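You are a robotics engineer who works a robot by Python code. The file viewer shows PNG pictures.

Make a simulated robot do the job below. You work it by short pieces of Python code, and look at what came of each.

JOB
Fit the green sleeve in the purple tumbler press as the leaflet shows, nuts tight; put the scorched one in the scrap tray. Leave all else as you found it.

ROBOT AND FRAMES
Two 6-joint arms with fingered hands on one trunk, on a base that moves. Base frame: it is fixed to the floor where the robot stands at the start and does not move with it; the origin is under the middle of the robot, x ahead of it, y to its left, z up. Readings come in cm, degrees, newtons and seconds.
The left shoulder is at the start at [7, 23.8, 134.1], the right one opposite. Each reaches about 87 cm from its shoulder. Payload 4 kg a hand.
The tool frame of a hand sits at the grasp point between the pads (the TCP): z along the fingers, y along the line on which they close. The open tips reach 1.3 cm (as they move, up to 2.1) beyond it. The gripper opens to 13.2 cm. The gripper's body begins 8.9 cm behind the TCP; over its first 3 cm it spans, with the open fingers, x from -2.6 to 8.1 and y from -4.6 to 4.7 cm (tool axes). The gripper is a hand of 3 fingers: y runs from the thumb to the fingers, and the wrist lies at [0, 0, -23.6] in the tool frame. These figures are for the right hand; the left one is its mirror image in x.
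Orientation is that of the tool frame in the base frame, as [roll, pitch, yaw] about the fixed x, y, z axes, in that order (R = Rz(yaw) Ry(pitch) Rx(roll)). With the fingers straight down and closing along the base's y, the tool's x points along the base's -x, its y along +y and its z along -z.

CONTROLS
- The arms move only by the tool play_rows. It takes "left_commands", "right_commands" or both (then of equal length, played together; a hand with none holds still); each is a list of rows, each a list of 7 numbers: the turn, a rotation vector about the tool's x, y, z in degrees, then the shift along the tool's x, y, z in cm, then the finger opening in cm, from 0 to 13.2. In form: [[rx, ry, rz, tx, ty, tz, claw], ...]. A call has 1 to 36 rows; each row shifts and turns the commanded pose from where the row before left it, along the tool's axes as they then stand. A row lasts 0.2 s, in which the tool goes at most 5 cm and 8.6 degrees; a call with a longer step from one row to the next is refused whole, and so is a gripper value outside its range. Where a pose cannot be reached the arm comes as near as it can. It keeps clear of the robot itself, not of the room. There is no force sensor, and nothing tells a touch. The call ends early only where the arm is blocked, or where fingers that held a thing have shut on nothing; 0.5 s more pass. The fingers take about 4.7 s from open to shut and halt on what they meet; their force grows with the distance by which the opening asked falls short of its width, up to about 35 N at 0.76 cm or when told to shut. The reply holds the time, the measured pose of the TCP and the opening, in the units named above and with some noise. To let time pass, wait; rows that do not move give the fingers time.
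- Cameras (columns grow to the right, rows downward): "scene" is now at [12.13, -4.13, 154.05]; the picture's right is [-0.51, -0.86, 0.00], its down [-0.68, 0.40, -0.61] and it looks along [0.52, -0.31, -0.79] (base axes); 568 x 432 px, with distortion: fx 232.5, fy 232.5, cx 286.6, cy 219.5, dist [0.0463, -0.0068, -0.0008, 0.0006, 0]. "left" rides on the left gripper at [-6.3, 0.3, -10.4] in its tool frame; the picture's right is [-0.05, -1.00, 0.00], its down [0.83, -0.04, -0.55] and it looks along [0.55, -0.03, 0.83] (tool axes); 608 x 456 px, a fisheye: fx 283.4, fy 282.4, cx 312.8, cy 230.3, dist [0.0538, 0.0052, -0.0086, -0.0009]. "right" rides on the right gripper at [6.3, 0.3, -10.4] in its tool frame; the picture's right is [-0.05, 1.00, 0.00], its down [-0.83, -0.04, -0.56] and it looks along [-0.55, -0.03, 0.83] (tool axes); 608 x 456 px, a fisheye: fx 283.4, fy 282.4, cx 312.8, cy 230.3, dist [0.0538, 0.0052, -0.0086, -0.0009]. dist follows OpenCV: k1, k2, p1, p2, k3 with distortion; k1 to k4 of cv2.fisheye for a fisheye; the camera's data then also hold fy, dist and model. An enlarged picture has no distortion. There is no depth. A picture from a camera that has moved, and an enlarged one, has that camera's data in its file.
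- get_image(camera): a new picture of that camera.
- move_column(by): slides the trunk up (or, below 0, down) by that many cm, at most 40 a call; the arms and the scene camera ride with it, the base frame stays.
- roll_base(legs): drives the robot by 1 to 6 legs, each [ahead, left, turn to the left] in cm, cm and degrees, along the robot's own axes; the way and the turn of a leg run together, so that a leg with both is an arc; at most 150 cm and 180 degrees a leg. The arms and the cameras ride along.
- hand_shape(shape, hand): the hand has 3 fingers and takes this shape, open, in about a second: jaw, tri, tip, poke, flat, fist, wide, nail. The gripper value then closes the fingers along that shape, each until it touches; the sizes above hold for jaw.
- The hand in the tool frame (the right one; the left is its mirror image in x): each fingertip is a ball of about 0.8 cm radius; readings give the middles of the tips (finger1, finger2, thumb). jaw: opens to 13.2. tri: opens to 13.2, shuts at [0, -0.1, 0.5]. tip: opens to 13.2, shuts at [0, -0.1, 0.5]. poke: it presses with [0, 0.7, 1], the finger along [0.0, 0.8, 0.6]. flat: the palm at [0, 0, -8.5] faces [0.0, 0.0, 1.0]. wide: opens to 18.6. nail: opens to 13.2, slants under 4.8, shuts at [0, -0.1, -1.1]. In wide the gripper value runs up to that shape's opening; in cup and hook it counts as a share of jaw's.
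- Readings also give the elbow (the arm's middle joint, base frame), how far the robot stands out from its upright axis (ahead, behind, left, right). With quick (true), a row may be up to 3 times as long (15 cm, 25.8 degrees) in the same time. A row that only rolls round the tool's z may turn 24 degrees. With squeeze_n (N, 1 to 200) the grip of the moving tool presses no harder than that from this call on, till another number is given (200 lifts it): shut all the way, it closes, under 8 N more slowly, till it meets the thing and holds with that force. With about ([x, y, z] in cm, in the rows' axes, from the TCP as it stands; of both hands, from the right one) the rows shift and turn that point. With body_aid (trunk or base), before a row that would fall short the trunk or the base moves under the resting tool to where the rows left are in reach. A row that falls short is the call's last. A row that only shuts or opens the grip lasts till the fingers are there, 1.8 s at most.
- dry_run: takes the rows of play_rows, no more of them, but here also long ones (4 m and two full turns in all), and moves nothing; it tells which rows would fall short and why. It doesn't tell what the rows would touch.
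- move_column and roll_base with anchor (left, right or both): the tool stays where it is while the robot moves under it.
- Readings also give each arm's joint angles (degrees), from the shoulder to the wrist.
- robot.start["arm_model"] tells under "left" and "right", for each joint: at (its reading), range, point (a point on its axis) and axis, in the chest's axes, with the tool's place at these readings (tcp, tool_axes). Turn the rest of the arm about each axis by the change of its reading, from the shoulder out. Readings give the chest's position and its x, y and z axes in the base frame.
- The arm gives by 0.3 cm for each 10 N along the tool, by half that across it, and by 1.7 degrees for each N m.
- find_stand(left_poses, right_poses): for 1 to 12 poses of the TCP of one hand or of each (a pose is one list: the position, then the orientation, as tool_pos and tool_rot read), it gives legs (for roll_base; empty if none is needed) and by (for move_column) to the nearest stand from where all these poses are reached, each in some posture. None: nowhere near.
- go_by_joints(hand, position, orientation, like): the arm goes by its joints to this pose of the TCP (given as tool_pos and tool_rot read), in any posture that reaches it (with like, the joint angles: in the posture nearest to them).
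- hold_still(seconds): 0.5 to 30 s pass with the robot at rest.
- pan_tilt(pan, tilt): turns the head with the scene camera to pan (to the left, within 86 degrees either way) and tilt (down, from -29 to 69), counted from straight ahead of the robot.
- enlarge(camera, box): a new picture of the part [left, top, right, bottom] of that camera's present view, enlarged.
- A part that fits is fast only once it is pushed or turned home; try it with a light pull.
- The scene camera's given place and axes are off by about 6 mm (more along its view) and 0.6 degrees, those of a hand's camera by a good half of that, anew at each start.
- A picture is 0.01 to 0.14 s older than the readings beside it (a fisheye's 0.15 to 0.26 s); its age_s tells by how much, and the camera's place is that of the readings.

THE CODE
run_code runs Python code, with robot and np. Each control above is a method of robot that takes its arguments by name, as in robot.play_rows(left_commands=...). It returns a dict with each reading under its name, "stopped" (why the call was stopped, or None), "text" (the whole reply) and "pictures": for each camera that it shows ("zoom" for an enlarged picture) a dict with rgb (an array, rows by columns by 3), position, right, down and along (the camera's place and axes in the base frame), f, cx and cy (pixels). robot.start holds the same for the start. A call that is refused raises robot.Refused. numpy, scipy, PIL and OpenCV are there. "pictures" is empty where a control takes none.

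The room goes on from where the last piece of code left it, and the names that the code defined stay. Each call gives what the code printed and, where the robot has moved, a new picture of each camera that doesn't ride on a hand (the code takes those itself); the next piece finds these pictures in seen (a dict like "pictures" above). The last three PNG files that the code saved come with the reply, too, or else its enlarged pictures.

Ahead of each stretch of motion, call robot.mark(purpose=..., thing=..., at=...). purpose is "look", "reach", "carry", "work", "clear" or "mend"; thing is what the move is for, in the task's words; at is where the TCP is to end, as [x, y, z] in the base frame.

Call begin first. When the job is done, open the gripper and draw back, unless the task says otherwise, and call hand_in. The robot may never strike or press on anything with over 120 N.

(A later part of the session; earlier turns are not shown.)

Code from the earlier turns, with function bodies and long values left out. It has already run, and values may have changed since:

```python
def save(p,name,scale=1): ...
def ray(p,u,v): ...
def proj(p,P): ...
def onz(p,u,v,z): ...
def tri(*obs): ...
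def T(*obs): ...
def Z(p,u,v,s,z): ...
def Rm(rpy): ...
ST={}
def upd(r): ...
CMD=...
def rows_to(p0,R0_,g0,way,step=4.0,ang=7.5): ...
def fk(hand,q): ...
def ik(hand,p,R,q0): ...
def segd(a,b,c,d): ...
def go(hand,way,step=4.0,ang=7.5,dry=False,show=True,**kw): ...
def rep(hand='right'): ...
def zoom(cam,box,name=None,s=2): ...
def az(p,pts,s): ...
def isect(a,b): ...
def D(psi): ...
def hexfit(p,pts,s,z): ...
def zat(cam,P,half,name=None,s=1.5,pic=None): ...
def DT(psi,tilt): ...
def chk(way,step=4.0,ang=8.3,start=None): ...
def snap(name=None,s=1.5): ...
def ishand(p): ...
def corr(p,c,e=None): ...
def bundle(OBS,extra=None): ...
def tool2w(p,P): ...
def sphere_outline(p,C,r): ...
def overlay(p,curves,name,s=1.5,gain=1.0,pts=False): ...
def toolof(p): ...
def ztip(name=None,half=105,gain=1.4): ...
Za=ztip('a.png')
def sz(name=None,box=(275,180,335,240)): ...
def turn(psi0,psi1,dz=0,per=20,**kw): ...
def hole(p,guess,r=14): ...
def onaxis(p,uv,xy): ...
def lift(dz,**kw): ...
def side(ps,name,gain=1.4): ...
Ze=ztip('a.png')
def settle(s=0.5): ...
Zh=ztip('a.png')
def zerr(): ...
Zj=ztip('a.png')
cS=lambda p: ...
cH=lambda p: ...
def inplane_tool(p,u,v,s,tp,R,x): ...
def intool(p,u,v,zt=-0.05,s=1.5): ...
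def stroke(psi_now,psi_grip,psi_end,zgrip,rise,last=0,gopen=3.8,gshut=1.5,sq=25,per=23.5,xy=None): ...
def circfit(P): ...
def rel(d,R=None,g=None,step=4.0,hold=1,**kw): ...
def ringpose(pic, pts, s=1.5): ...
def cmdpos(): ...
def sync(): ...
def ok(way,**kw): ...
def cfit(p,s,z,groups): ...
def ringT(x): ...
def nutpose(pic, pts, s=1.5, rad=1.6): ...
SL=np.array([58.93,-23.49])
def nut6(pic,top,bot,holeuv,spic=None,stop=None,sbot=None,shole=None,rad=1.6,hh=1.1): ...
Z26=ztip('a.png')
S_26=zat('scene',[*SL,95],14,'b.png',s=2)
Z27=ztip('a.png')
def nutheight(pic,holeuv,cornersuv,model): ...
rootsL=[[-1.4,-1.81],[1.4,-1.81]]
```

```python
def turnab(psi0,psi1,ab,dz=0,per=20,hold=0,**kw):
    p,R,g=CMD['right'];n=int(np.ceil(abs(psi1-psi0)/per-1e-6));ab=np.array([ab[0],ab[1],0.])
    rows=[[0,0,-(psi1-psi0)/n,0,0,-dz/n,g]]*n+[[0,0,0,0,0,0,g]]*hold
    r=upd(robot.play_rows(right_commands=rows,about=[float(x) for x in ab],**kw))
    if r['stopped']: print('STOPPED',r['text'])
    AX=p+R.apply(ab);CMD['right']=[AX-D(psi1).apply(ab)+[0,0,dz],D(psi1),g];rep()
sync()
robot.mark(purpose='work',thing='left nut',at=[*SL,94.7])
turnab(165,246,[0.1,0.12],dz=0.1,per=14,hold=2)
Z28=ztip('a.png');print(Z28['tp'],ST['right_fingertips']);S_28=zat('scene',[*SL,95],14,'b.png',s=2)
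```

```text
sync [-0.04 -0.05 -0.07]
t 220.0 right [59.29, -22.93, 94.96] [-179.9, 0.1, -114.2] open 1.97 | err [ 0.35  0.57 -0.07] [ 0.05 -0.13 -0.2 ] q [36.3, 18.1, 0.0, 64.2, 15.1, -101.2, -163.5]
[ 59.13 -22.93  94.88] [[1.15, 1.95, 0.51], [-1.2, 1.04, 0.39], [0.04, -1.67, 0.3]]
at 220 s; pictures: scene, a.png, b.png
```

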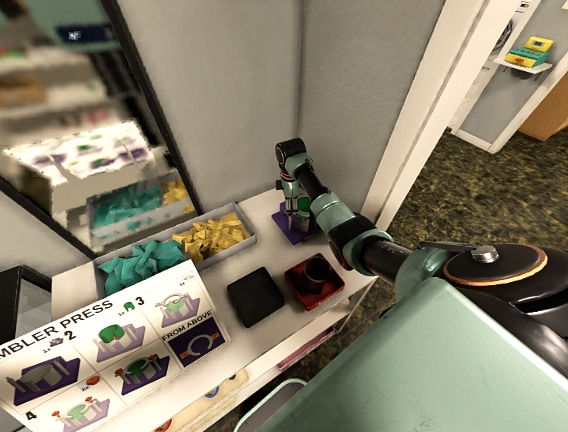

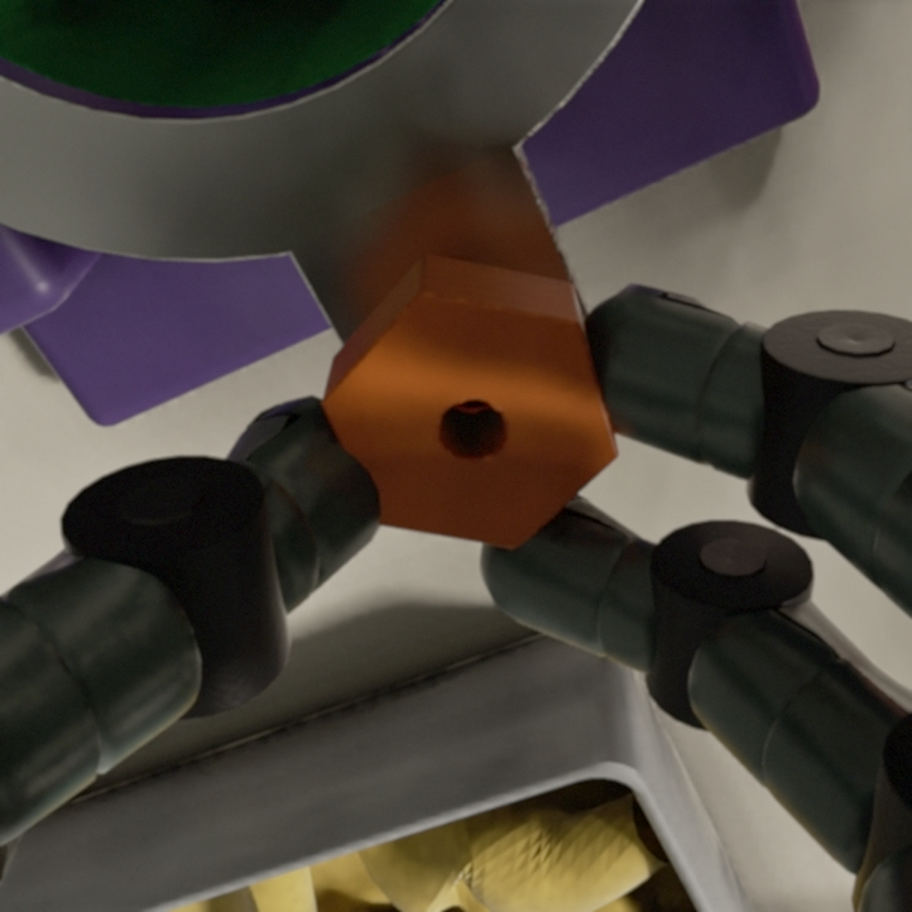

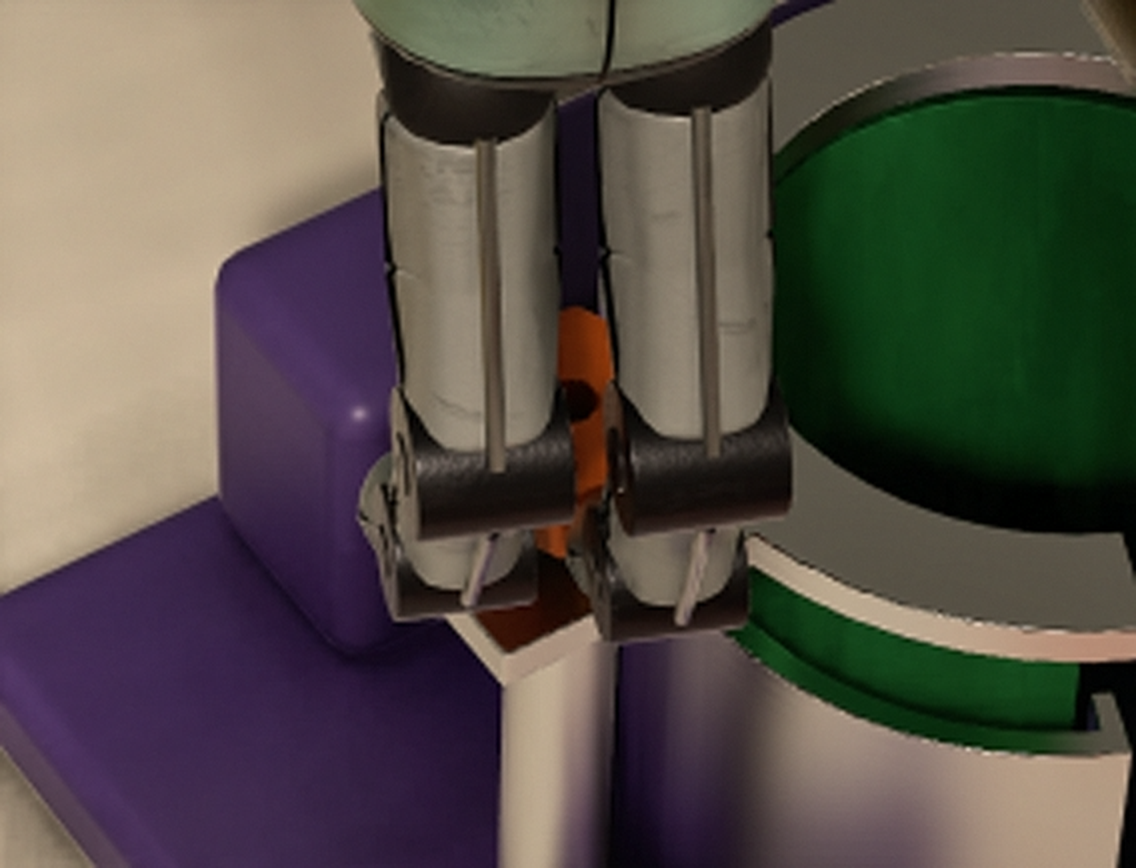

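```python
print(cmdpos(),CMD['right'][0])
print('now',nutheight(Z28,(474,430),[(513,148),(292,254)],rootsL))
xn,top,bot=nut6(Z28,[(424,294),(579,322),(619,454),(513,550),None,(324,406)],[(425,256),(570,281),None,None,None,(331,360)],(474,430))
print(T((cH(Z28),474,430,1.5),(cS(S_28),568,401,2)),Z(cS(S_28),504,656,2,93.05),Z(cH(Z28),513,148,1.5,93.05),Z(cH(Z28),292,254,1.5,93.05))
for z in (95.1,95.3,95.5): print(Z(cS(S_28),568,401,2,z))
```

```text
[ 58.87 -23.42  95.  ] [ 58.94 -23.5   95.03]
now (np.float64(95.3), array([-0.05,  0.03]), np.float64(-1.7), np.float64(2.75))
nut in tool [  0.72   0.18  -0.03   2.28  -0.13 -15.48   1.13] rms 0.95 top [ 58.67 -23.51  94.9 ] bottom [ 58.74 -23.53  93.1 ]
(array([ 58.73, -23.56,  95.17]), [0.14, 0.14]) [ 57.53 -21.7   93.05] [ 57.19 -25.5   93.05] [ 59.94 -25.58  93.05]
[ 58.93 -23.57  95.1 ]
[ 58.79 -23.46  95.3 ]
[ 58.64 -23.35  95.5 ]
at 220 s; pictures: scene
```

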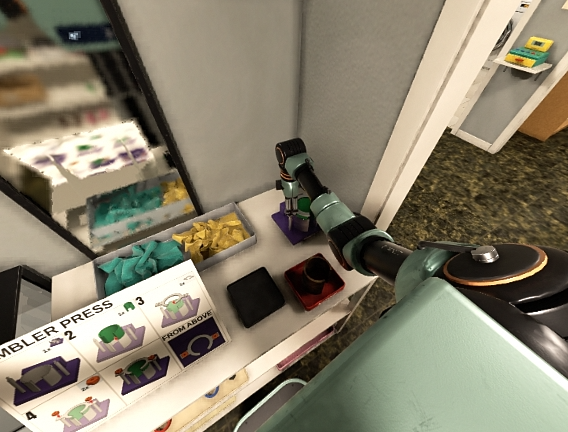

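```python
sync()
p=CMD['right'][0].copy()
go('right',[(p,None,3.9)])
sync()
SLc=np.array([58.9,-23.5])
go('right',[([*SLc,95.2],D(201.5)),([*SLc,95.2],None),([*SLc,95.2],None),([*SLc,95.2],None)],ang=8.3)
Z29=ztip('a.png');print(Z29['tp'],ST['right_fingertips']);S_29=zat('scene',[*SL,95],14,'b.png',s=2)
```

```text
sync [-0.07  0.08 -0.03]
t 221.4 right [58.97, -23.55, 94.91] [-180.0, 0.0, -114.1] open 3.92 | err [ 0.1  -0.13 -0.09] [-0.  -0.  -0.1] q [36.3, 18.5, 0.0, 64.0, 15.2, -101.2, -163.8]
sync [0.12 0.02 0.  ]
t 223.3 right [58.79, -23.52, 95.11] [-179.9, -0.3, -158.7] open 3.9 | err [-0.11 -0.02 -0.09] [-0.2   0.24 -0.2 ] q [36.5, 18.5, 0.0, 64.1, 15.0, -101.7, -119.3]
[ 58.83 -23.43  95.13] [[1.32, 2.75, 0.45], [-1.22, 2.85, 0.52], [0.0, -2.94, 0.44]]
at 223 s; pictures: scene, a.png, b.png
```

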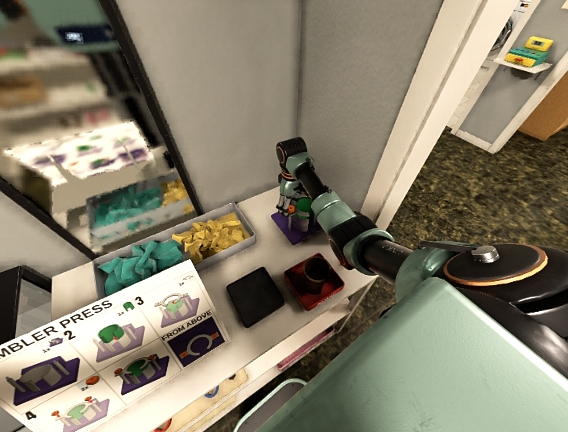

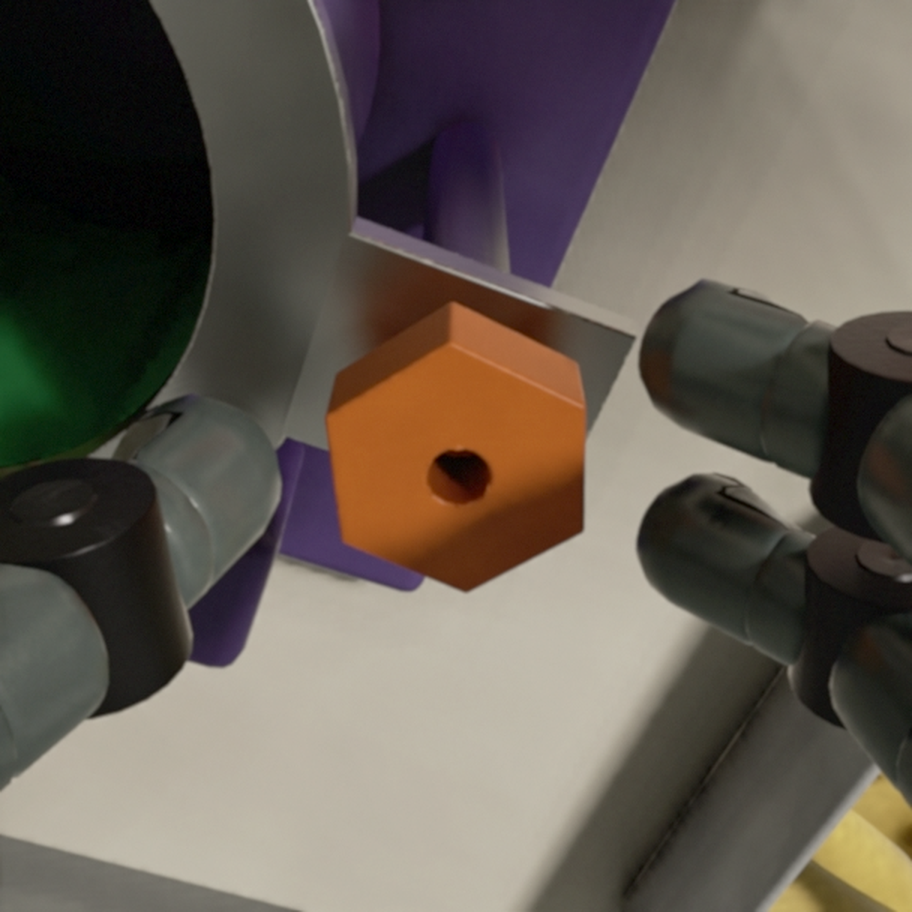

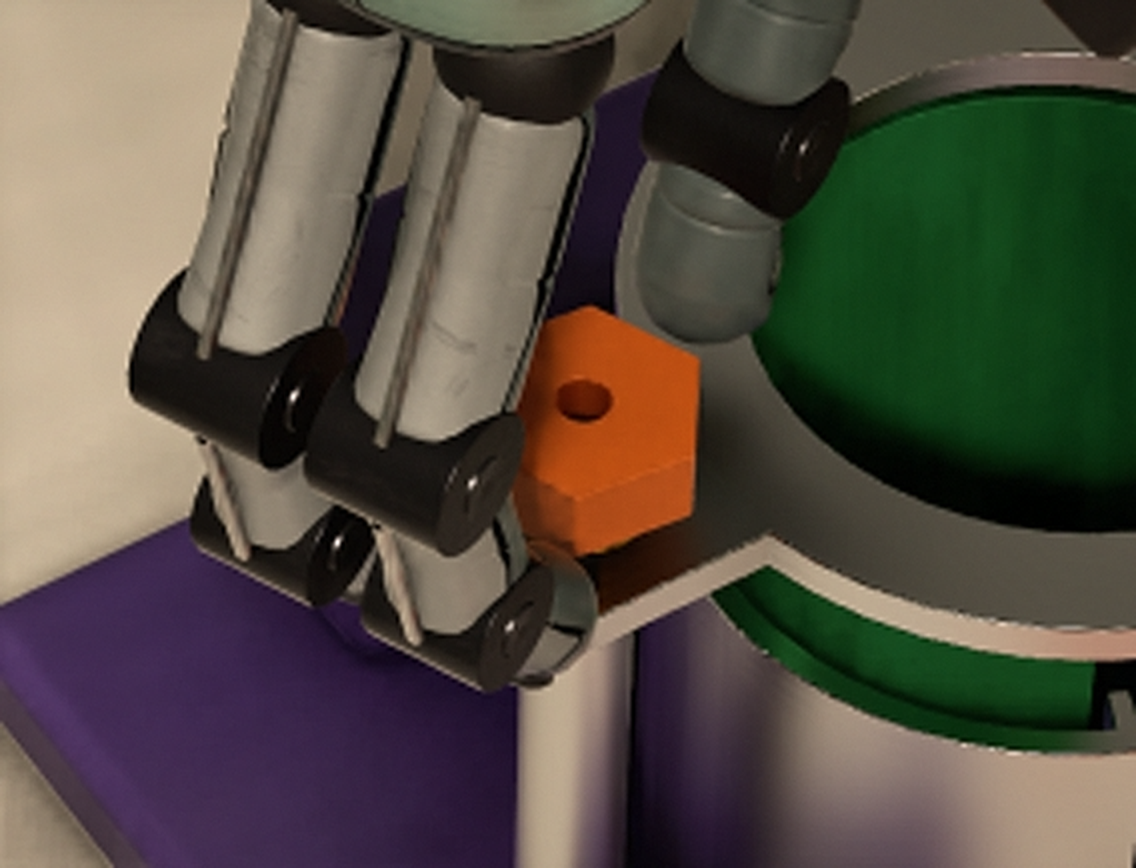

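```python
SLc=np.array([58.83,-23.52])
go('right',[([*SLc,95.18],None),([*SLc,95.18],None,1.5)],squeeze_n=22)
print(ST['right_fingertips'])
turn(201.5,141.5,-0.22,15)
Z30=ztip('a.png');print(ST['right_fingertips'])
f=np.array(ST['right_fingertips']);assert abs(f[0,1]-f[1,1])<0.45
turn(141.5,-80,-0.08,22.2)
Z31=ztip('b.png');print(ST['right_fingertips']);S_31=zat('scene',[*SL,95],14,'c.png',s=2)
```

```text
t 224.6 right [58.94, -23.52, 94.97] [180.0, -0.2, -158.7] open 2.3 | err [ 0.11  0.   -0.21] [-0.07  0.19 -0.2 ] q [36.3, 18.5, 0.0, 64.4, 15.0, -101.7, -119.3]
[[1.22, 1.93, 0.54], [-1.21, 1.7, 0.41], [0.05, -1.88, 0.31]]
t 225.8 right [58.81, -23.69, 95.05] [-179.7, 0.1, 141.3] open 2.3 | err [-0.02 -0.17  0.09] [-0.3   0.11 -0.2 ] q [36.2, 18.6, 0.0, 64.3, 15.0, -101.4, -59.4]
[[1.22, 1.93, 0.54], [-1.21, 1.7, 0.41], [0.05, -1.88, 0.31]]
t 228.4 right [58.75, -23.5, 94.99] [180.0, -0.1, -80.2] open 2.28 | err [-0.08  0.02  0.11] [-0.1  -0.02 -0.2 ] q [36.2, 18.5, 0.0, 64.2, 15.2, -101.2, 162.1]
[[1.22, 1.93, 0.54], [-1.21, 1.7, 0.41], [0.04, -1.75, 0.32]]
at 228 s; pictures: scene, a.png, b.png, c.png
```

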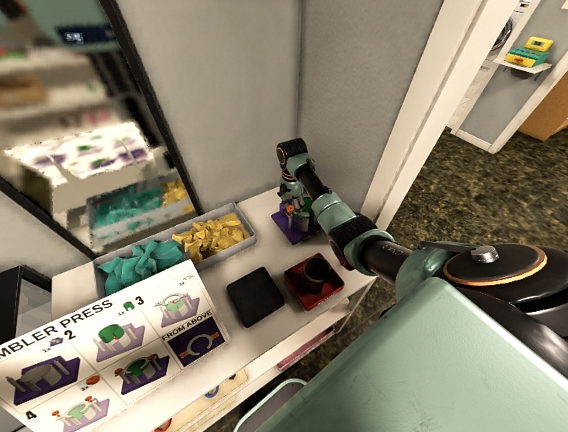

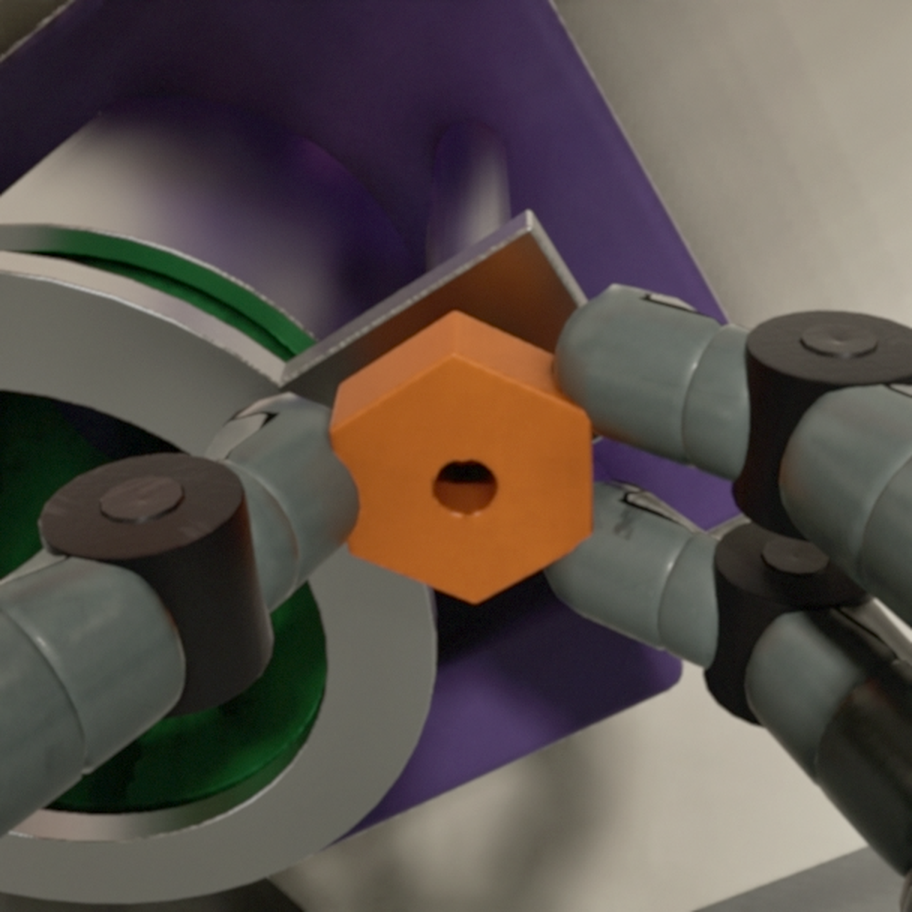

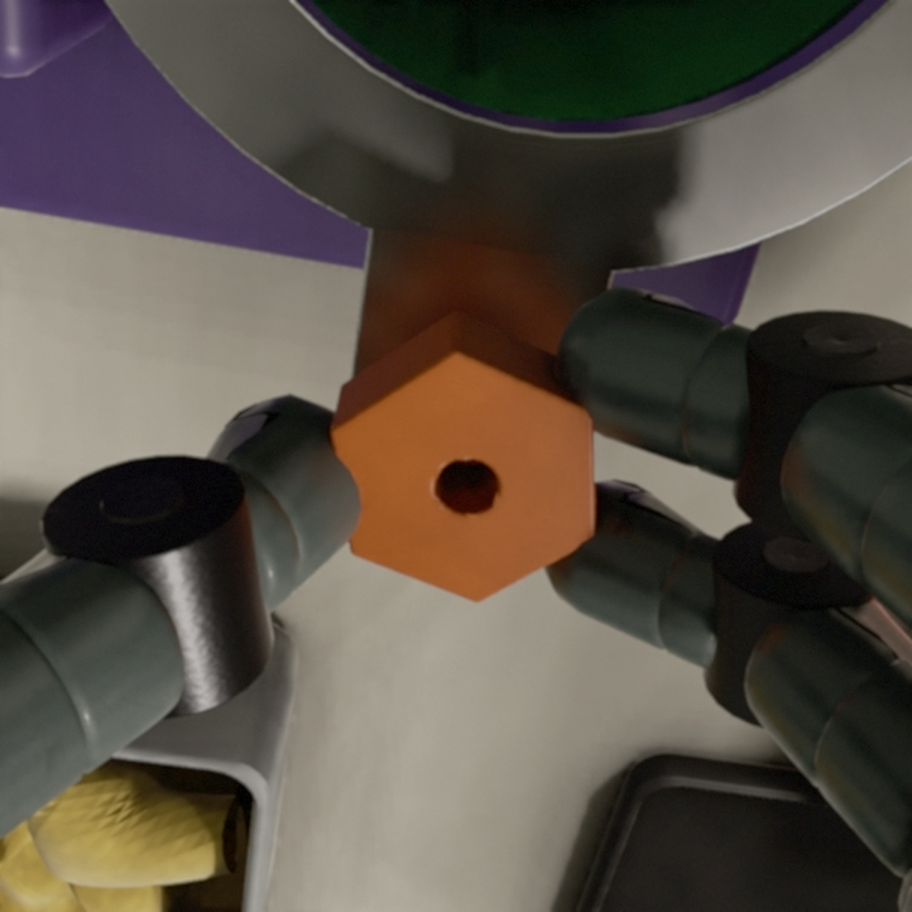

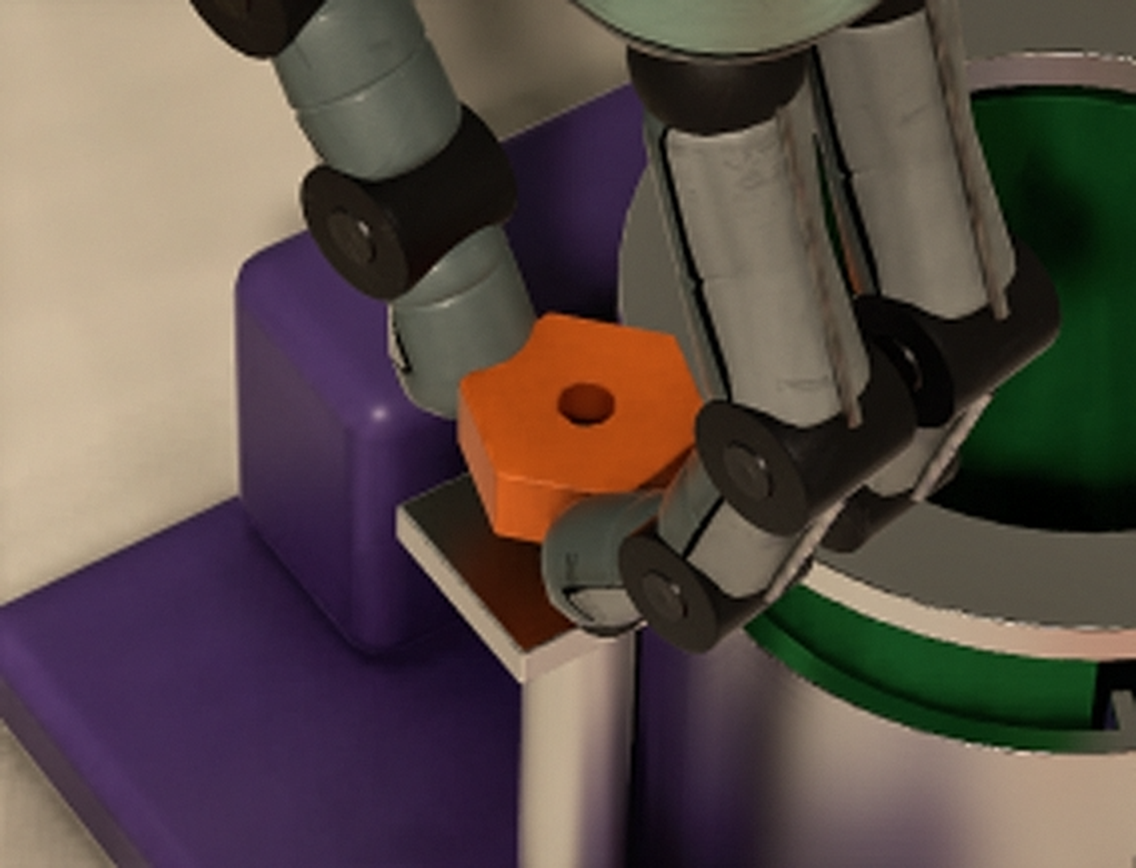

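```python
tot=281.5;zg=95.1
def scenez(xy,z0,name=None):
    s_=zat('scene',[*xy,95],14,name,s=2);g=proj(cS(s_),[*xy,z0])[0];h=hole(s_,g,22)
    return s_,(None if h is None else onaxis(s_,h,xy)),h
print(scenez(SL,95.15)[1:])
for k in range(3):
    sync()
    stroke(-80,220,-80,zg,-0.14,0,sq=22);tot+=300;zg-=0.09
    f=np.array(ST['right_fingertips']);s_,X,h=scenez(SL,zg+.08,'b.png');print(tot,X,h,f[:,1])
    if ST['stopped'] or abs(f[0,1]-f[1,1])>0.5: break
Z32=ztip('a.png')
```

```text
(array([ 58.9 , -23.53,  95.08]), array([292.55, 202.1 ]))
sync [ 0.05  0.01 -0.06]
t 236.4 right [58.81, -23.47, 95.03] [179.8, -0.2, -80.5] open 2.42 | err [-0.07  0.04  0.07] [-0.23  0.16 -0.5 ] q [36.2, 18.4, 0.0, 64.3, 14.9, -101.6, 162.5]
581.5 [ 58.89 -23.54  94.99] [291.09 204.85] [ 1.86  1.61 -1.81]
sync [-0.04  0.01  0.03]
t 244.5 right [58.85, -23.51, 94.86] [180.0, 0.1, -80.4] open 2.25 | err [ 0.01 -0.01 -0.01] [ 0.1   0.02 -0.4 ] q [35.9, 18.6, 0.0, 64.5, 15.4, -101.3, 162.4]
881.5 [ 58.9  -23.53  94.91] [293.14 207.4 ] [ 1.8   1.44 -1.81]
sync [-0.05  0.02 -0.04]
t 252.3 right [58.72, -23.46, 94.74] [179.8, 0.0, -80.2] open 2.43 | err [-0.08  0.02 -0.04] [-0.03  0.2  -0.2 ] q [36.2, 18.5, 0.0, 64.1, 15.1, -101.3, 162.1]
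1181.5 [ 58.88 -23.56  94.84] [292.05 209.78] [ 1.73  1.63 -1.81]
at 252 s; pictures: scene, b.png, a.png
```

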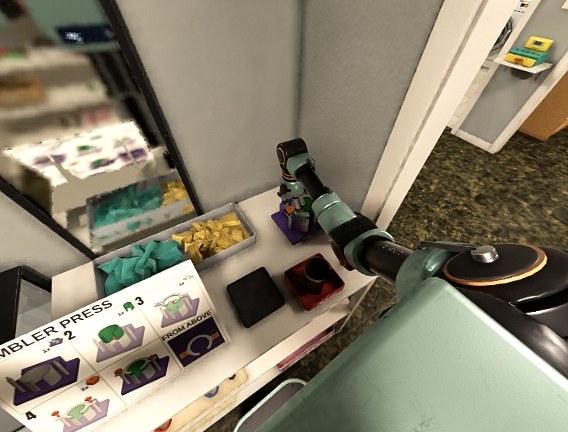

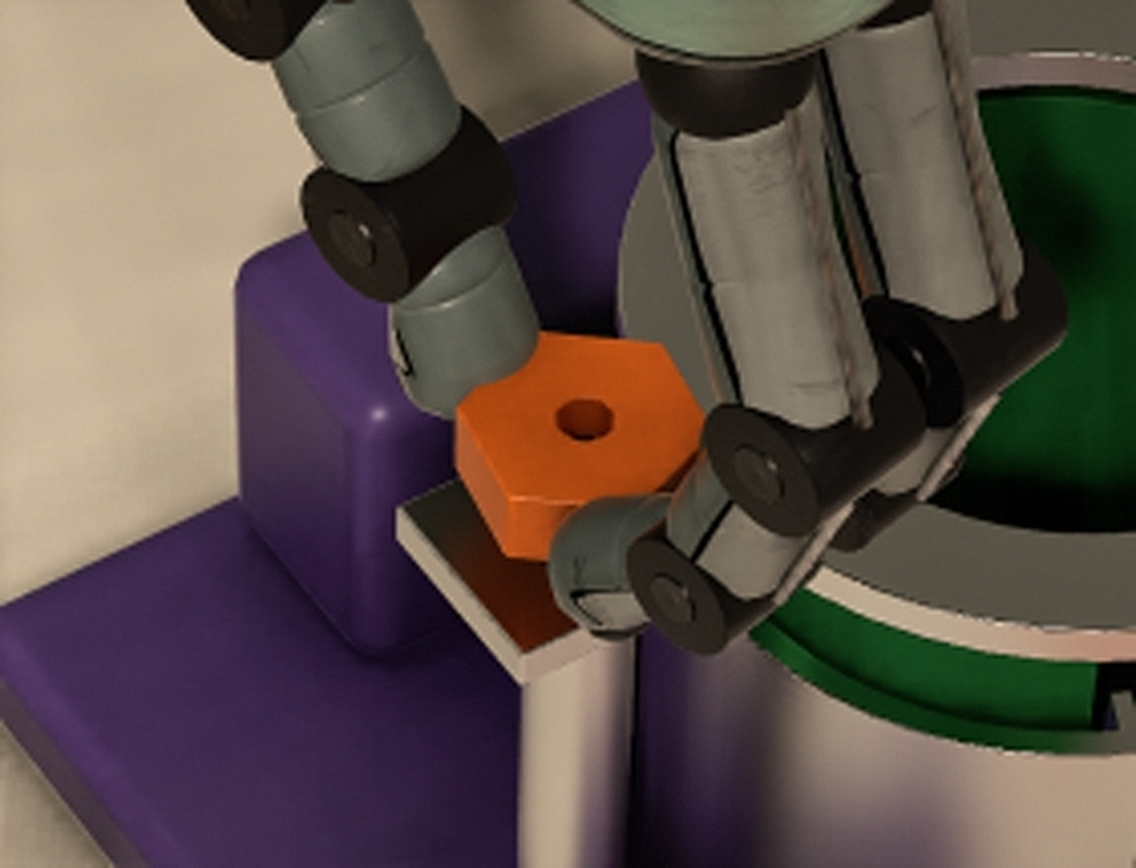

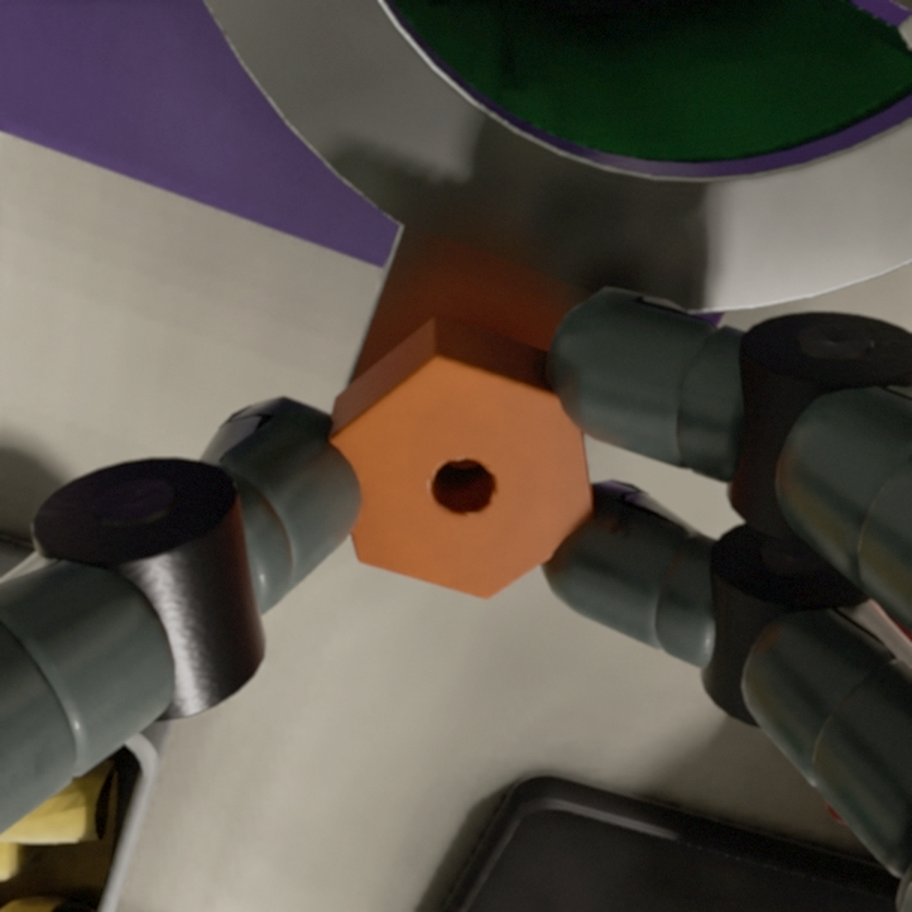

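```python
sync()
stroke(-80,229,-6,94.72,-0.08,0,sq=25,xy=[58.85,-23.5]);tot=1174+235
r=upd(robot.play_rows(right_commands=[[0,0,7,0,0,0,1.5]]*3+[[0,0,0,0,0,0,1.5]]*2));CMD['right'][1]=D(-27);tot+=21;rep()
print(ST['right_fingertips'],scenez(SL,94.76,'b.png')[1:]);Z33=ztip('a.png')
```

```text
sync [ 0.05 -0.03  0.  ]
t 259.9 right [58.83, -23.58, 94.68] [179.9, 0.0, -6.4] open 2.29 | err [-0.02 -0.08  0.04] [-0.1   0.01 -0.4 ] q [36.0, 18.5, 0.0, 64.2, 15.1, -101.0, 88.3]
t 260.9 right [58.86, -23.58, 94.68] [-180.0, 0.2, -27.3] open 2.29 | err [ 0.01 -0.08  0.04] [ 0.09  0.18 -0.3 ] q [36.0, 18.5, 0.0, 64.0, 15.3, -101.1, 109.2]
[[1.14, 1.73, 0.37], [-1.25, 1.69, 0.44], [0.05, -1.81, 0.35]] (array([ 58.89, -23.54,  94.76]), array([290.85, 211.7 ]))
at 261 s; pictures: scene, b.png, a.png
```

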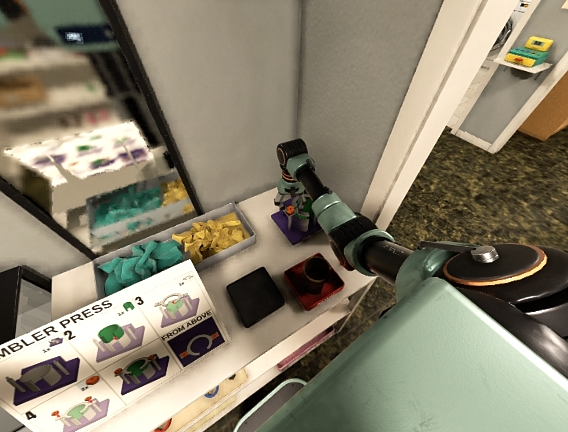

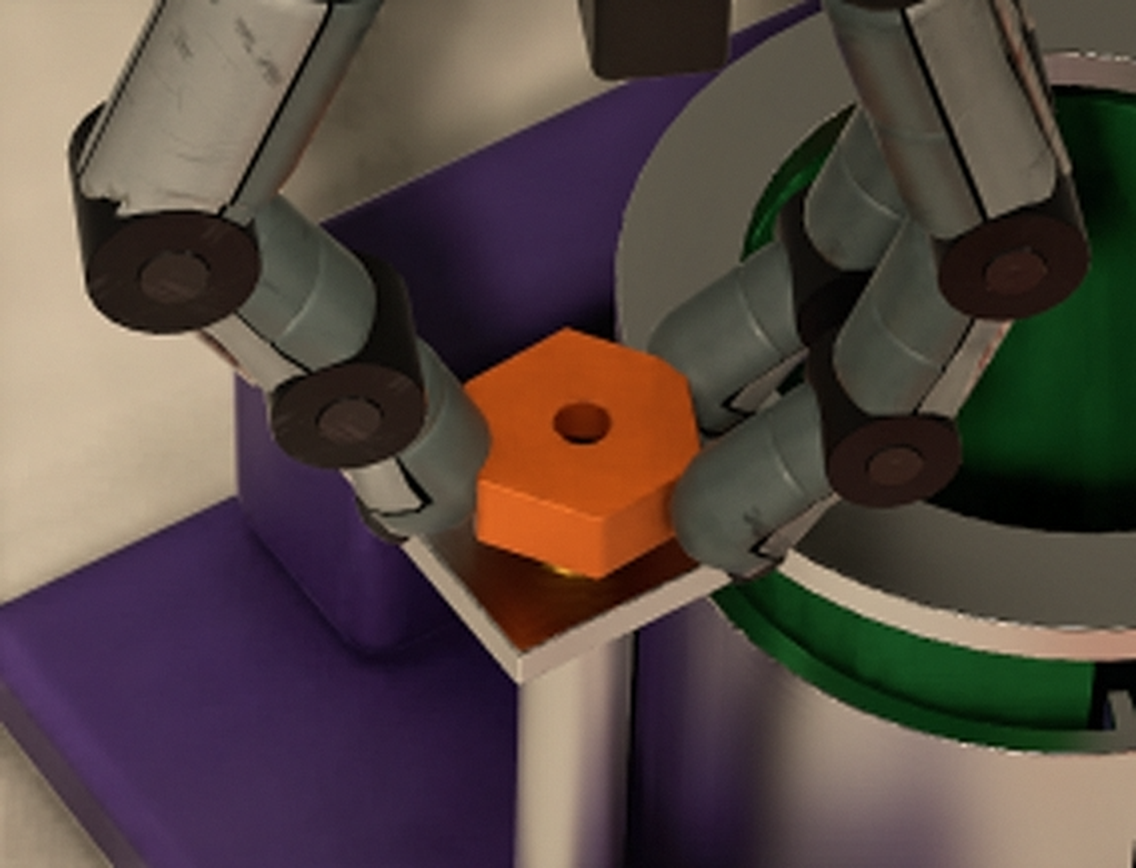

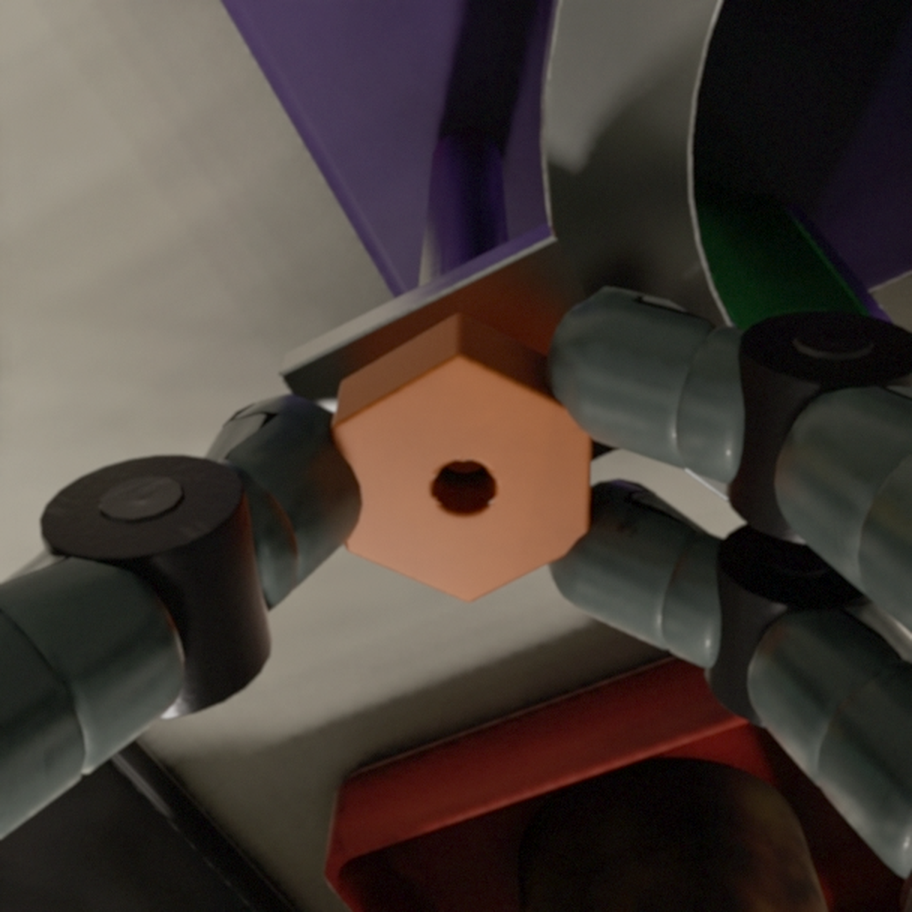

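```python
def creep(psi0,d,n=4):
    r=upd(robot.play_rows(right_commands=[[0,0,d/n,0,0,0,1.5]]*n+[[0,0,0,0,0,0,1.5]]*2));CMD['right'][1]=D(psi0-d);rep();print(r['stopped'],ST['right_fingertips'])
creep(-27,24);tot+=24
print(scenez(SL,94.76,'b.png')[1:]);Z34=ztip('a.png')
```

```text
t 262.2 right [58.87, -23.58, 94.67] [-179.9, 0.2, -51.1] open 2.29 | err [ 0.02 -0.08  0.03] [ 0.22  0.05 -0.1 ] q [36.1, 18.6, 0.0, 63.9, 15.4, -101.0, 133.0]
None [[1.14, 1.73, 0.37], [-1.25, 1.69, 0.44], [0.05, -1.81, 0.35]]
(array([ 58.9 , -23.53,  94.76]), array([289.9 , 211.89]))
at 262 s; pictures: scene, b.png, a.png
```

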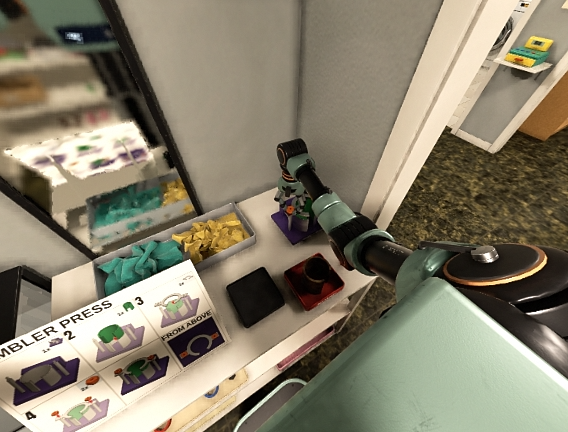

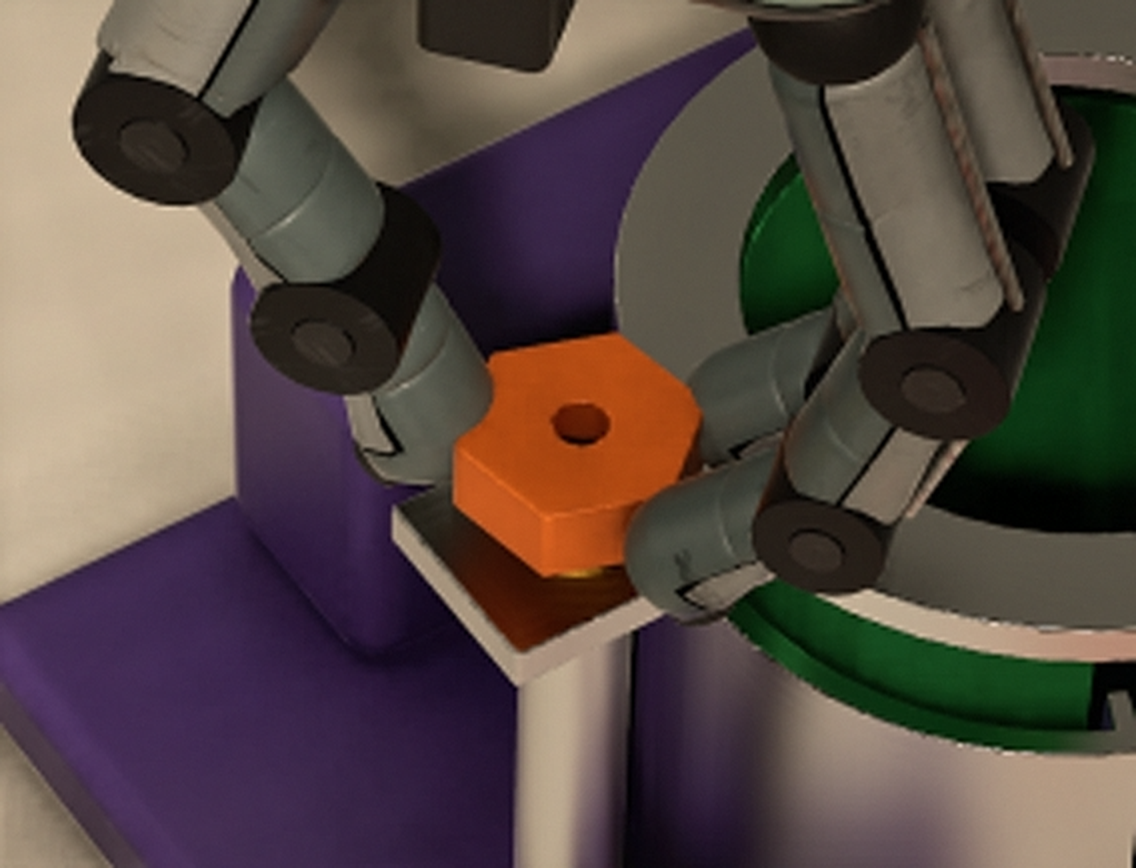

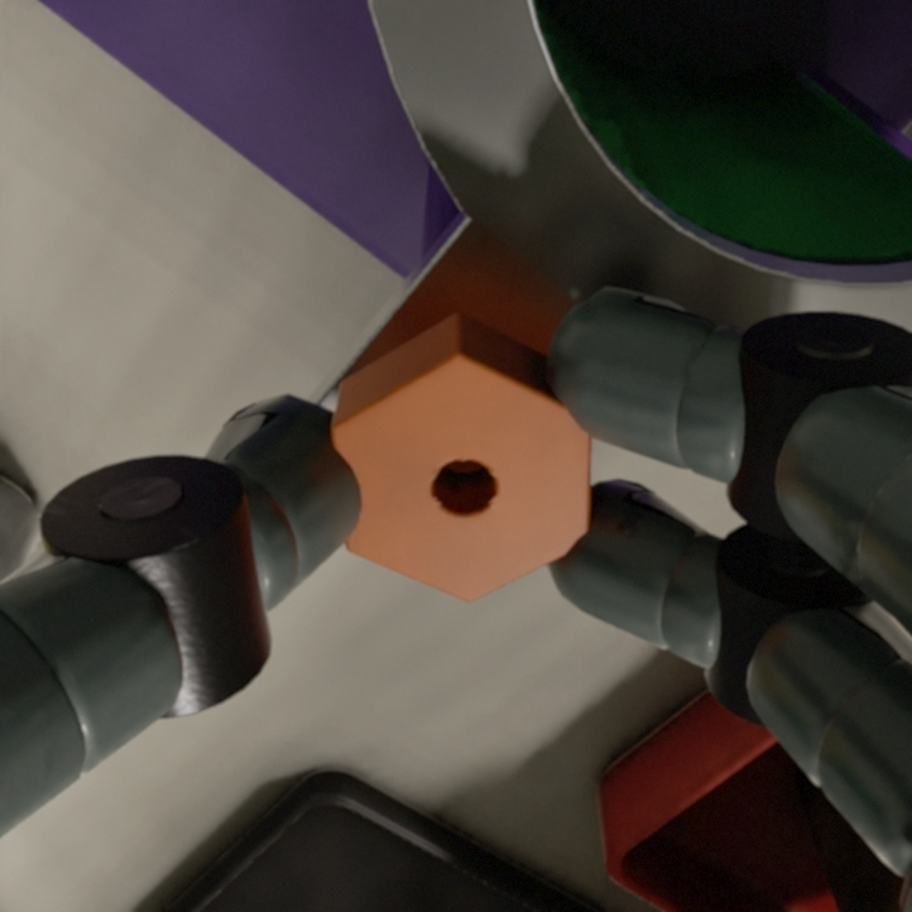

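```python
creep(-51,30,5);tot+=30
print(scenez(SL,94.76,'b.png')[1:]);Z35=ztip('a.png')
```

```text
t 264.3 right [58.72, -23.55, 94.72] [179.8, 0.2, -80.8] open 2.28 | err [-0.13 -0.05  0.08] [0.17 0.23 0.2 ] q [36.2, 18.6, 0.0, 63.9, 15.4, -101.2, 162.8]
None [[1.22, 1.81, 0.4], [-1.25, 1.69, 0.44], [0.05, -1.81, 0.35]]
(array([ 58.9 , -23.53,  94.74]), array([290.22, 212.13]))
at 264 s; pictures: scene, b.png, a.png
```

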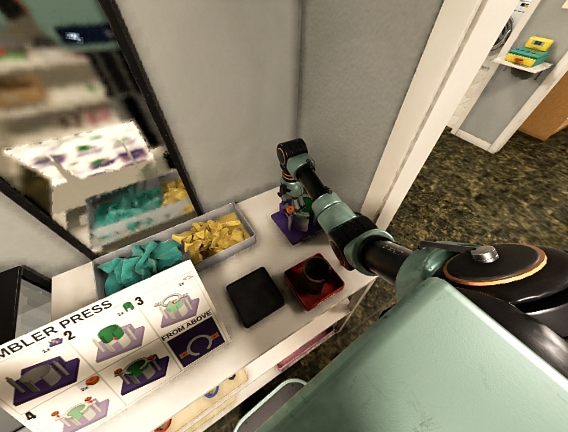

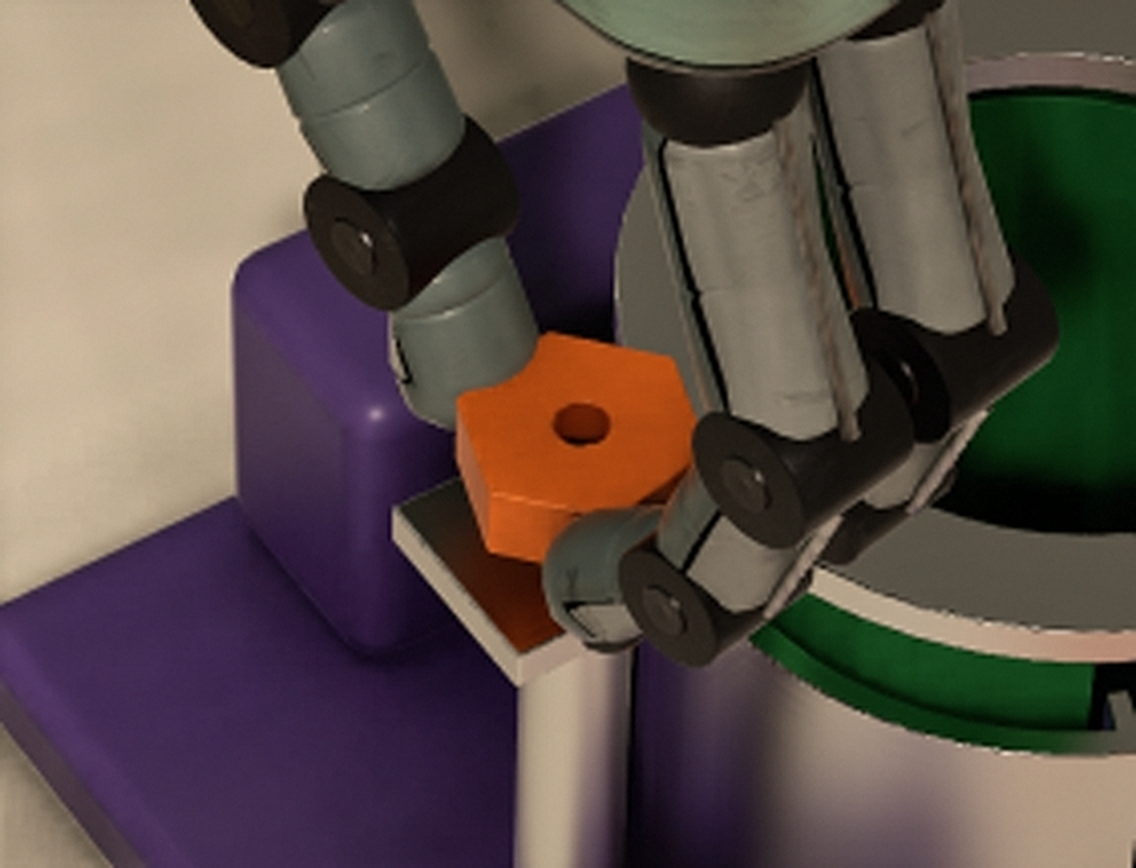

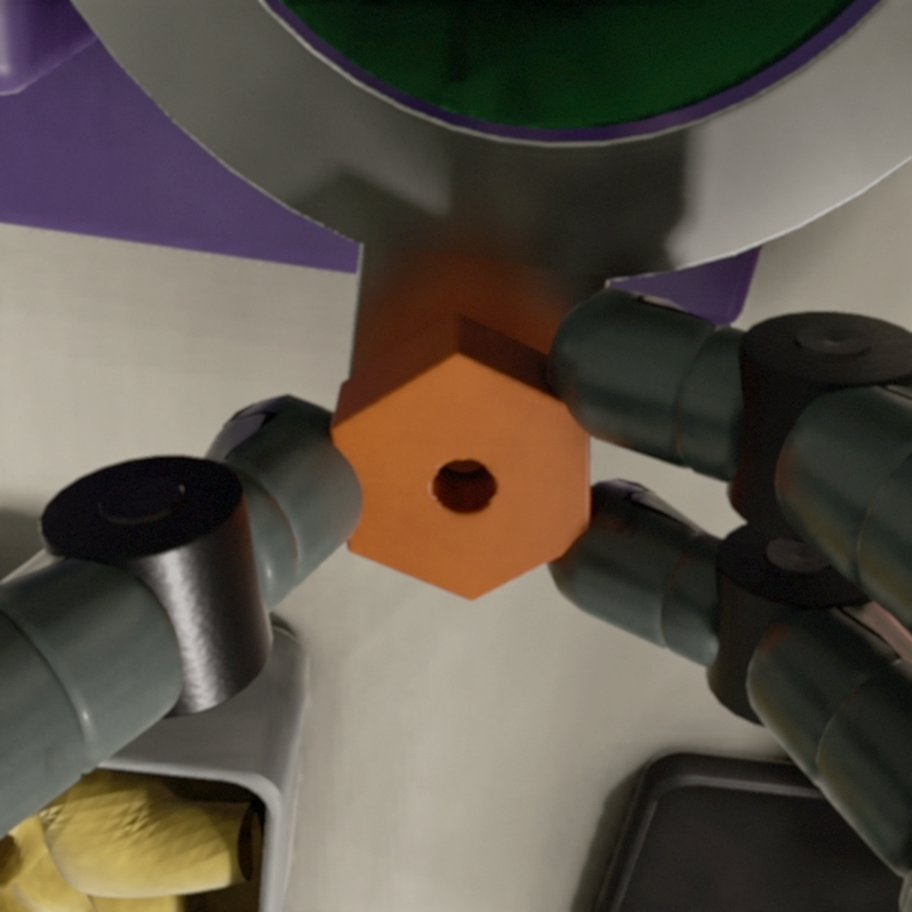

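```python
sync()
stroke(-81,40,22,94.68,0,0,sq=25,per=6,xy=[58.85,-23.5])
r=upd(robot.play_rows(right_commands=[[0,0,0,0,0,0,1.5]]*2));rep();print(ST['right_fingertips']);tot+=18
print(scenez(SL,94.76,'b.png')[1:]);Z36=ztip('a.png')
```

```text
sync [ 0.01 -0.04  0.09]
t 269.3 right [58.77, -23.49, 94.73] [180.0, -0.2, 22.1] open 2.35 | err [-0.08  0.01  0.05] [ 0.08 -0.19  0.1 ] q [35.8, 18.5, 0.0, 64.5, 15.3, -101.1, 60.0]
t 270.3 right [58.77, -23.49, 94.71] [179.8, 0.1, 22.0] open 2.34 | err [-0.08  0.01  0.03] [-0.22  0.02  0.  ] q [35.9, 18.4, 0.0, 64.3, 15.0, -101.1, 60.0]
[[1.22, 1.66, 0.41], [-1.19, 1.74, 0.4], [-0.01, -1.74, 0.31]]
(array([ 59.  , -23.4 ,  94.57]), array([283.01, 216.61]))
at 270 s; pictures: scene, b.png, a.png
```

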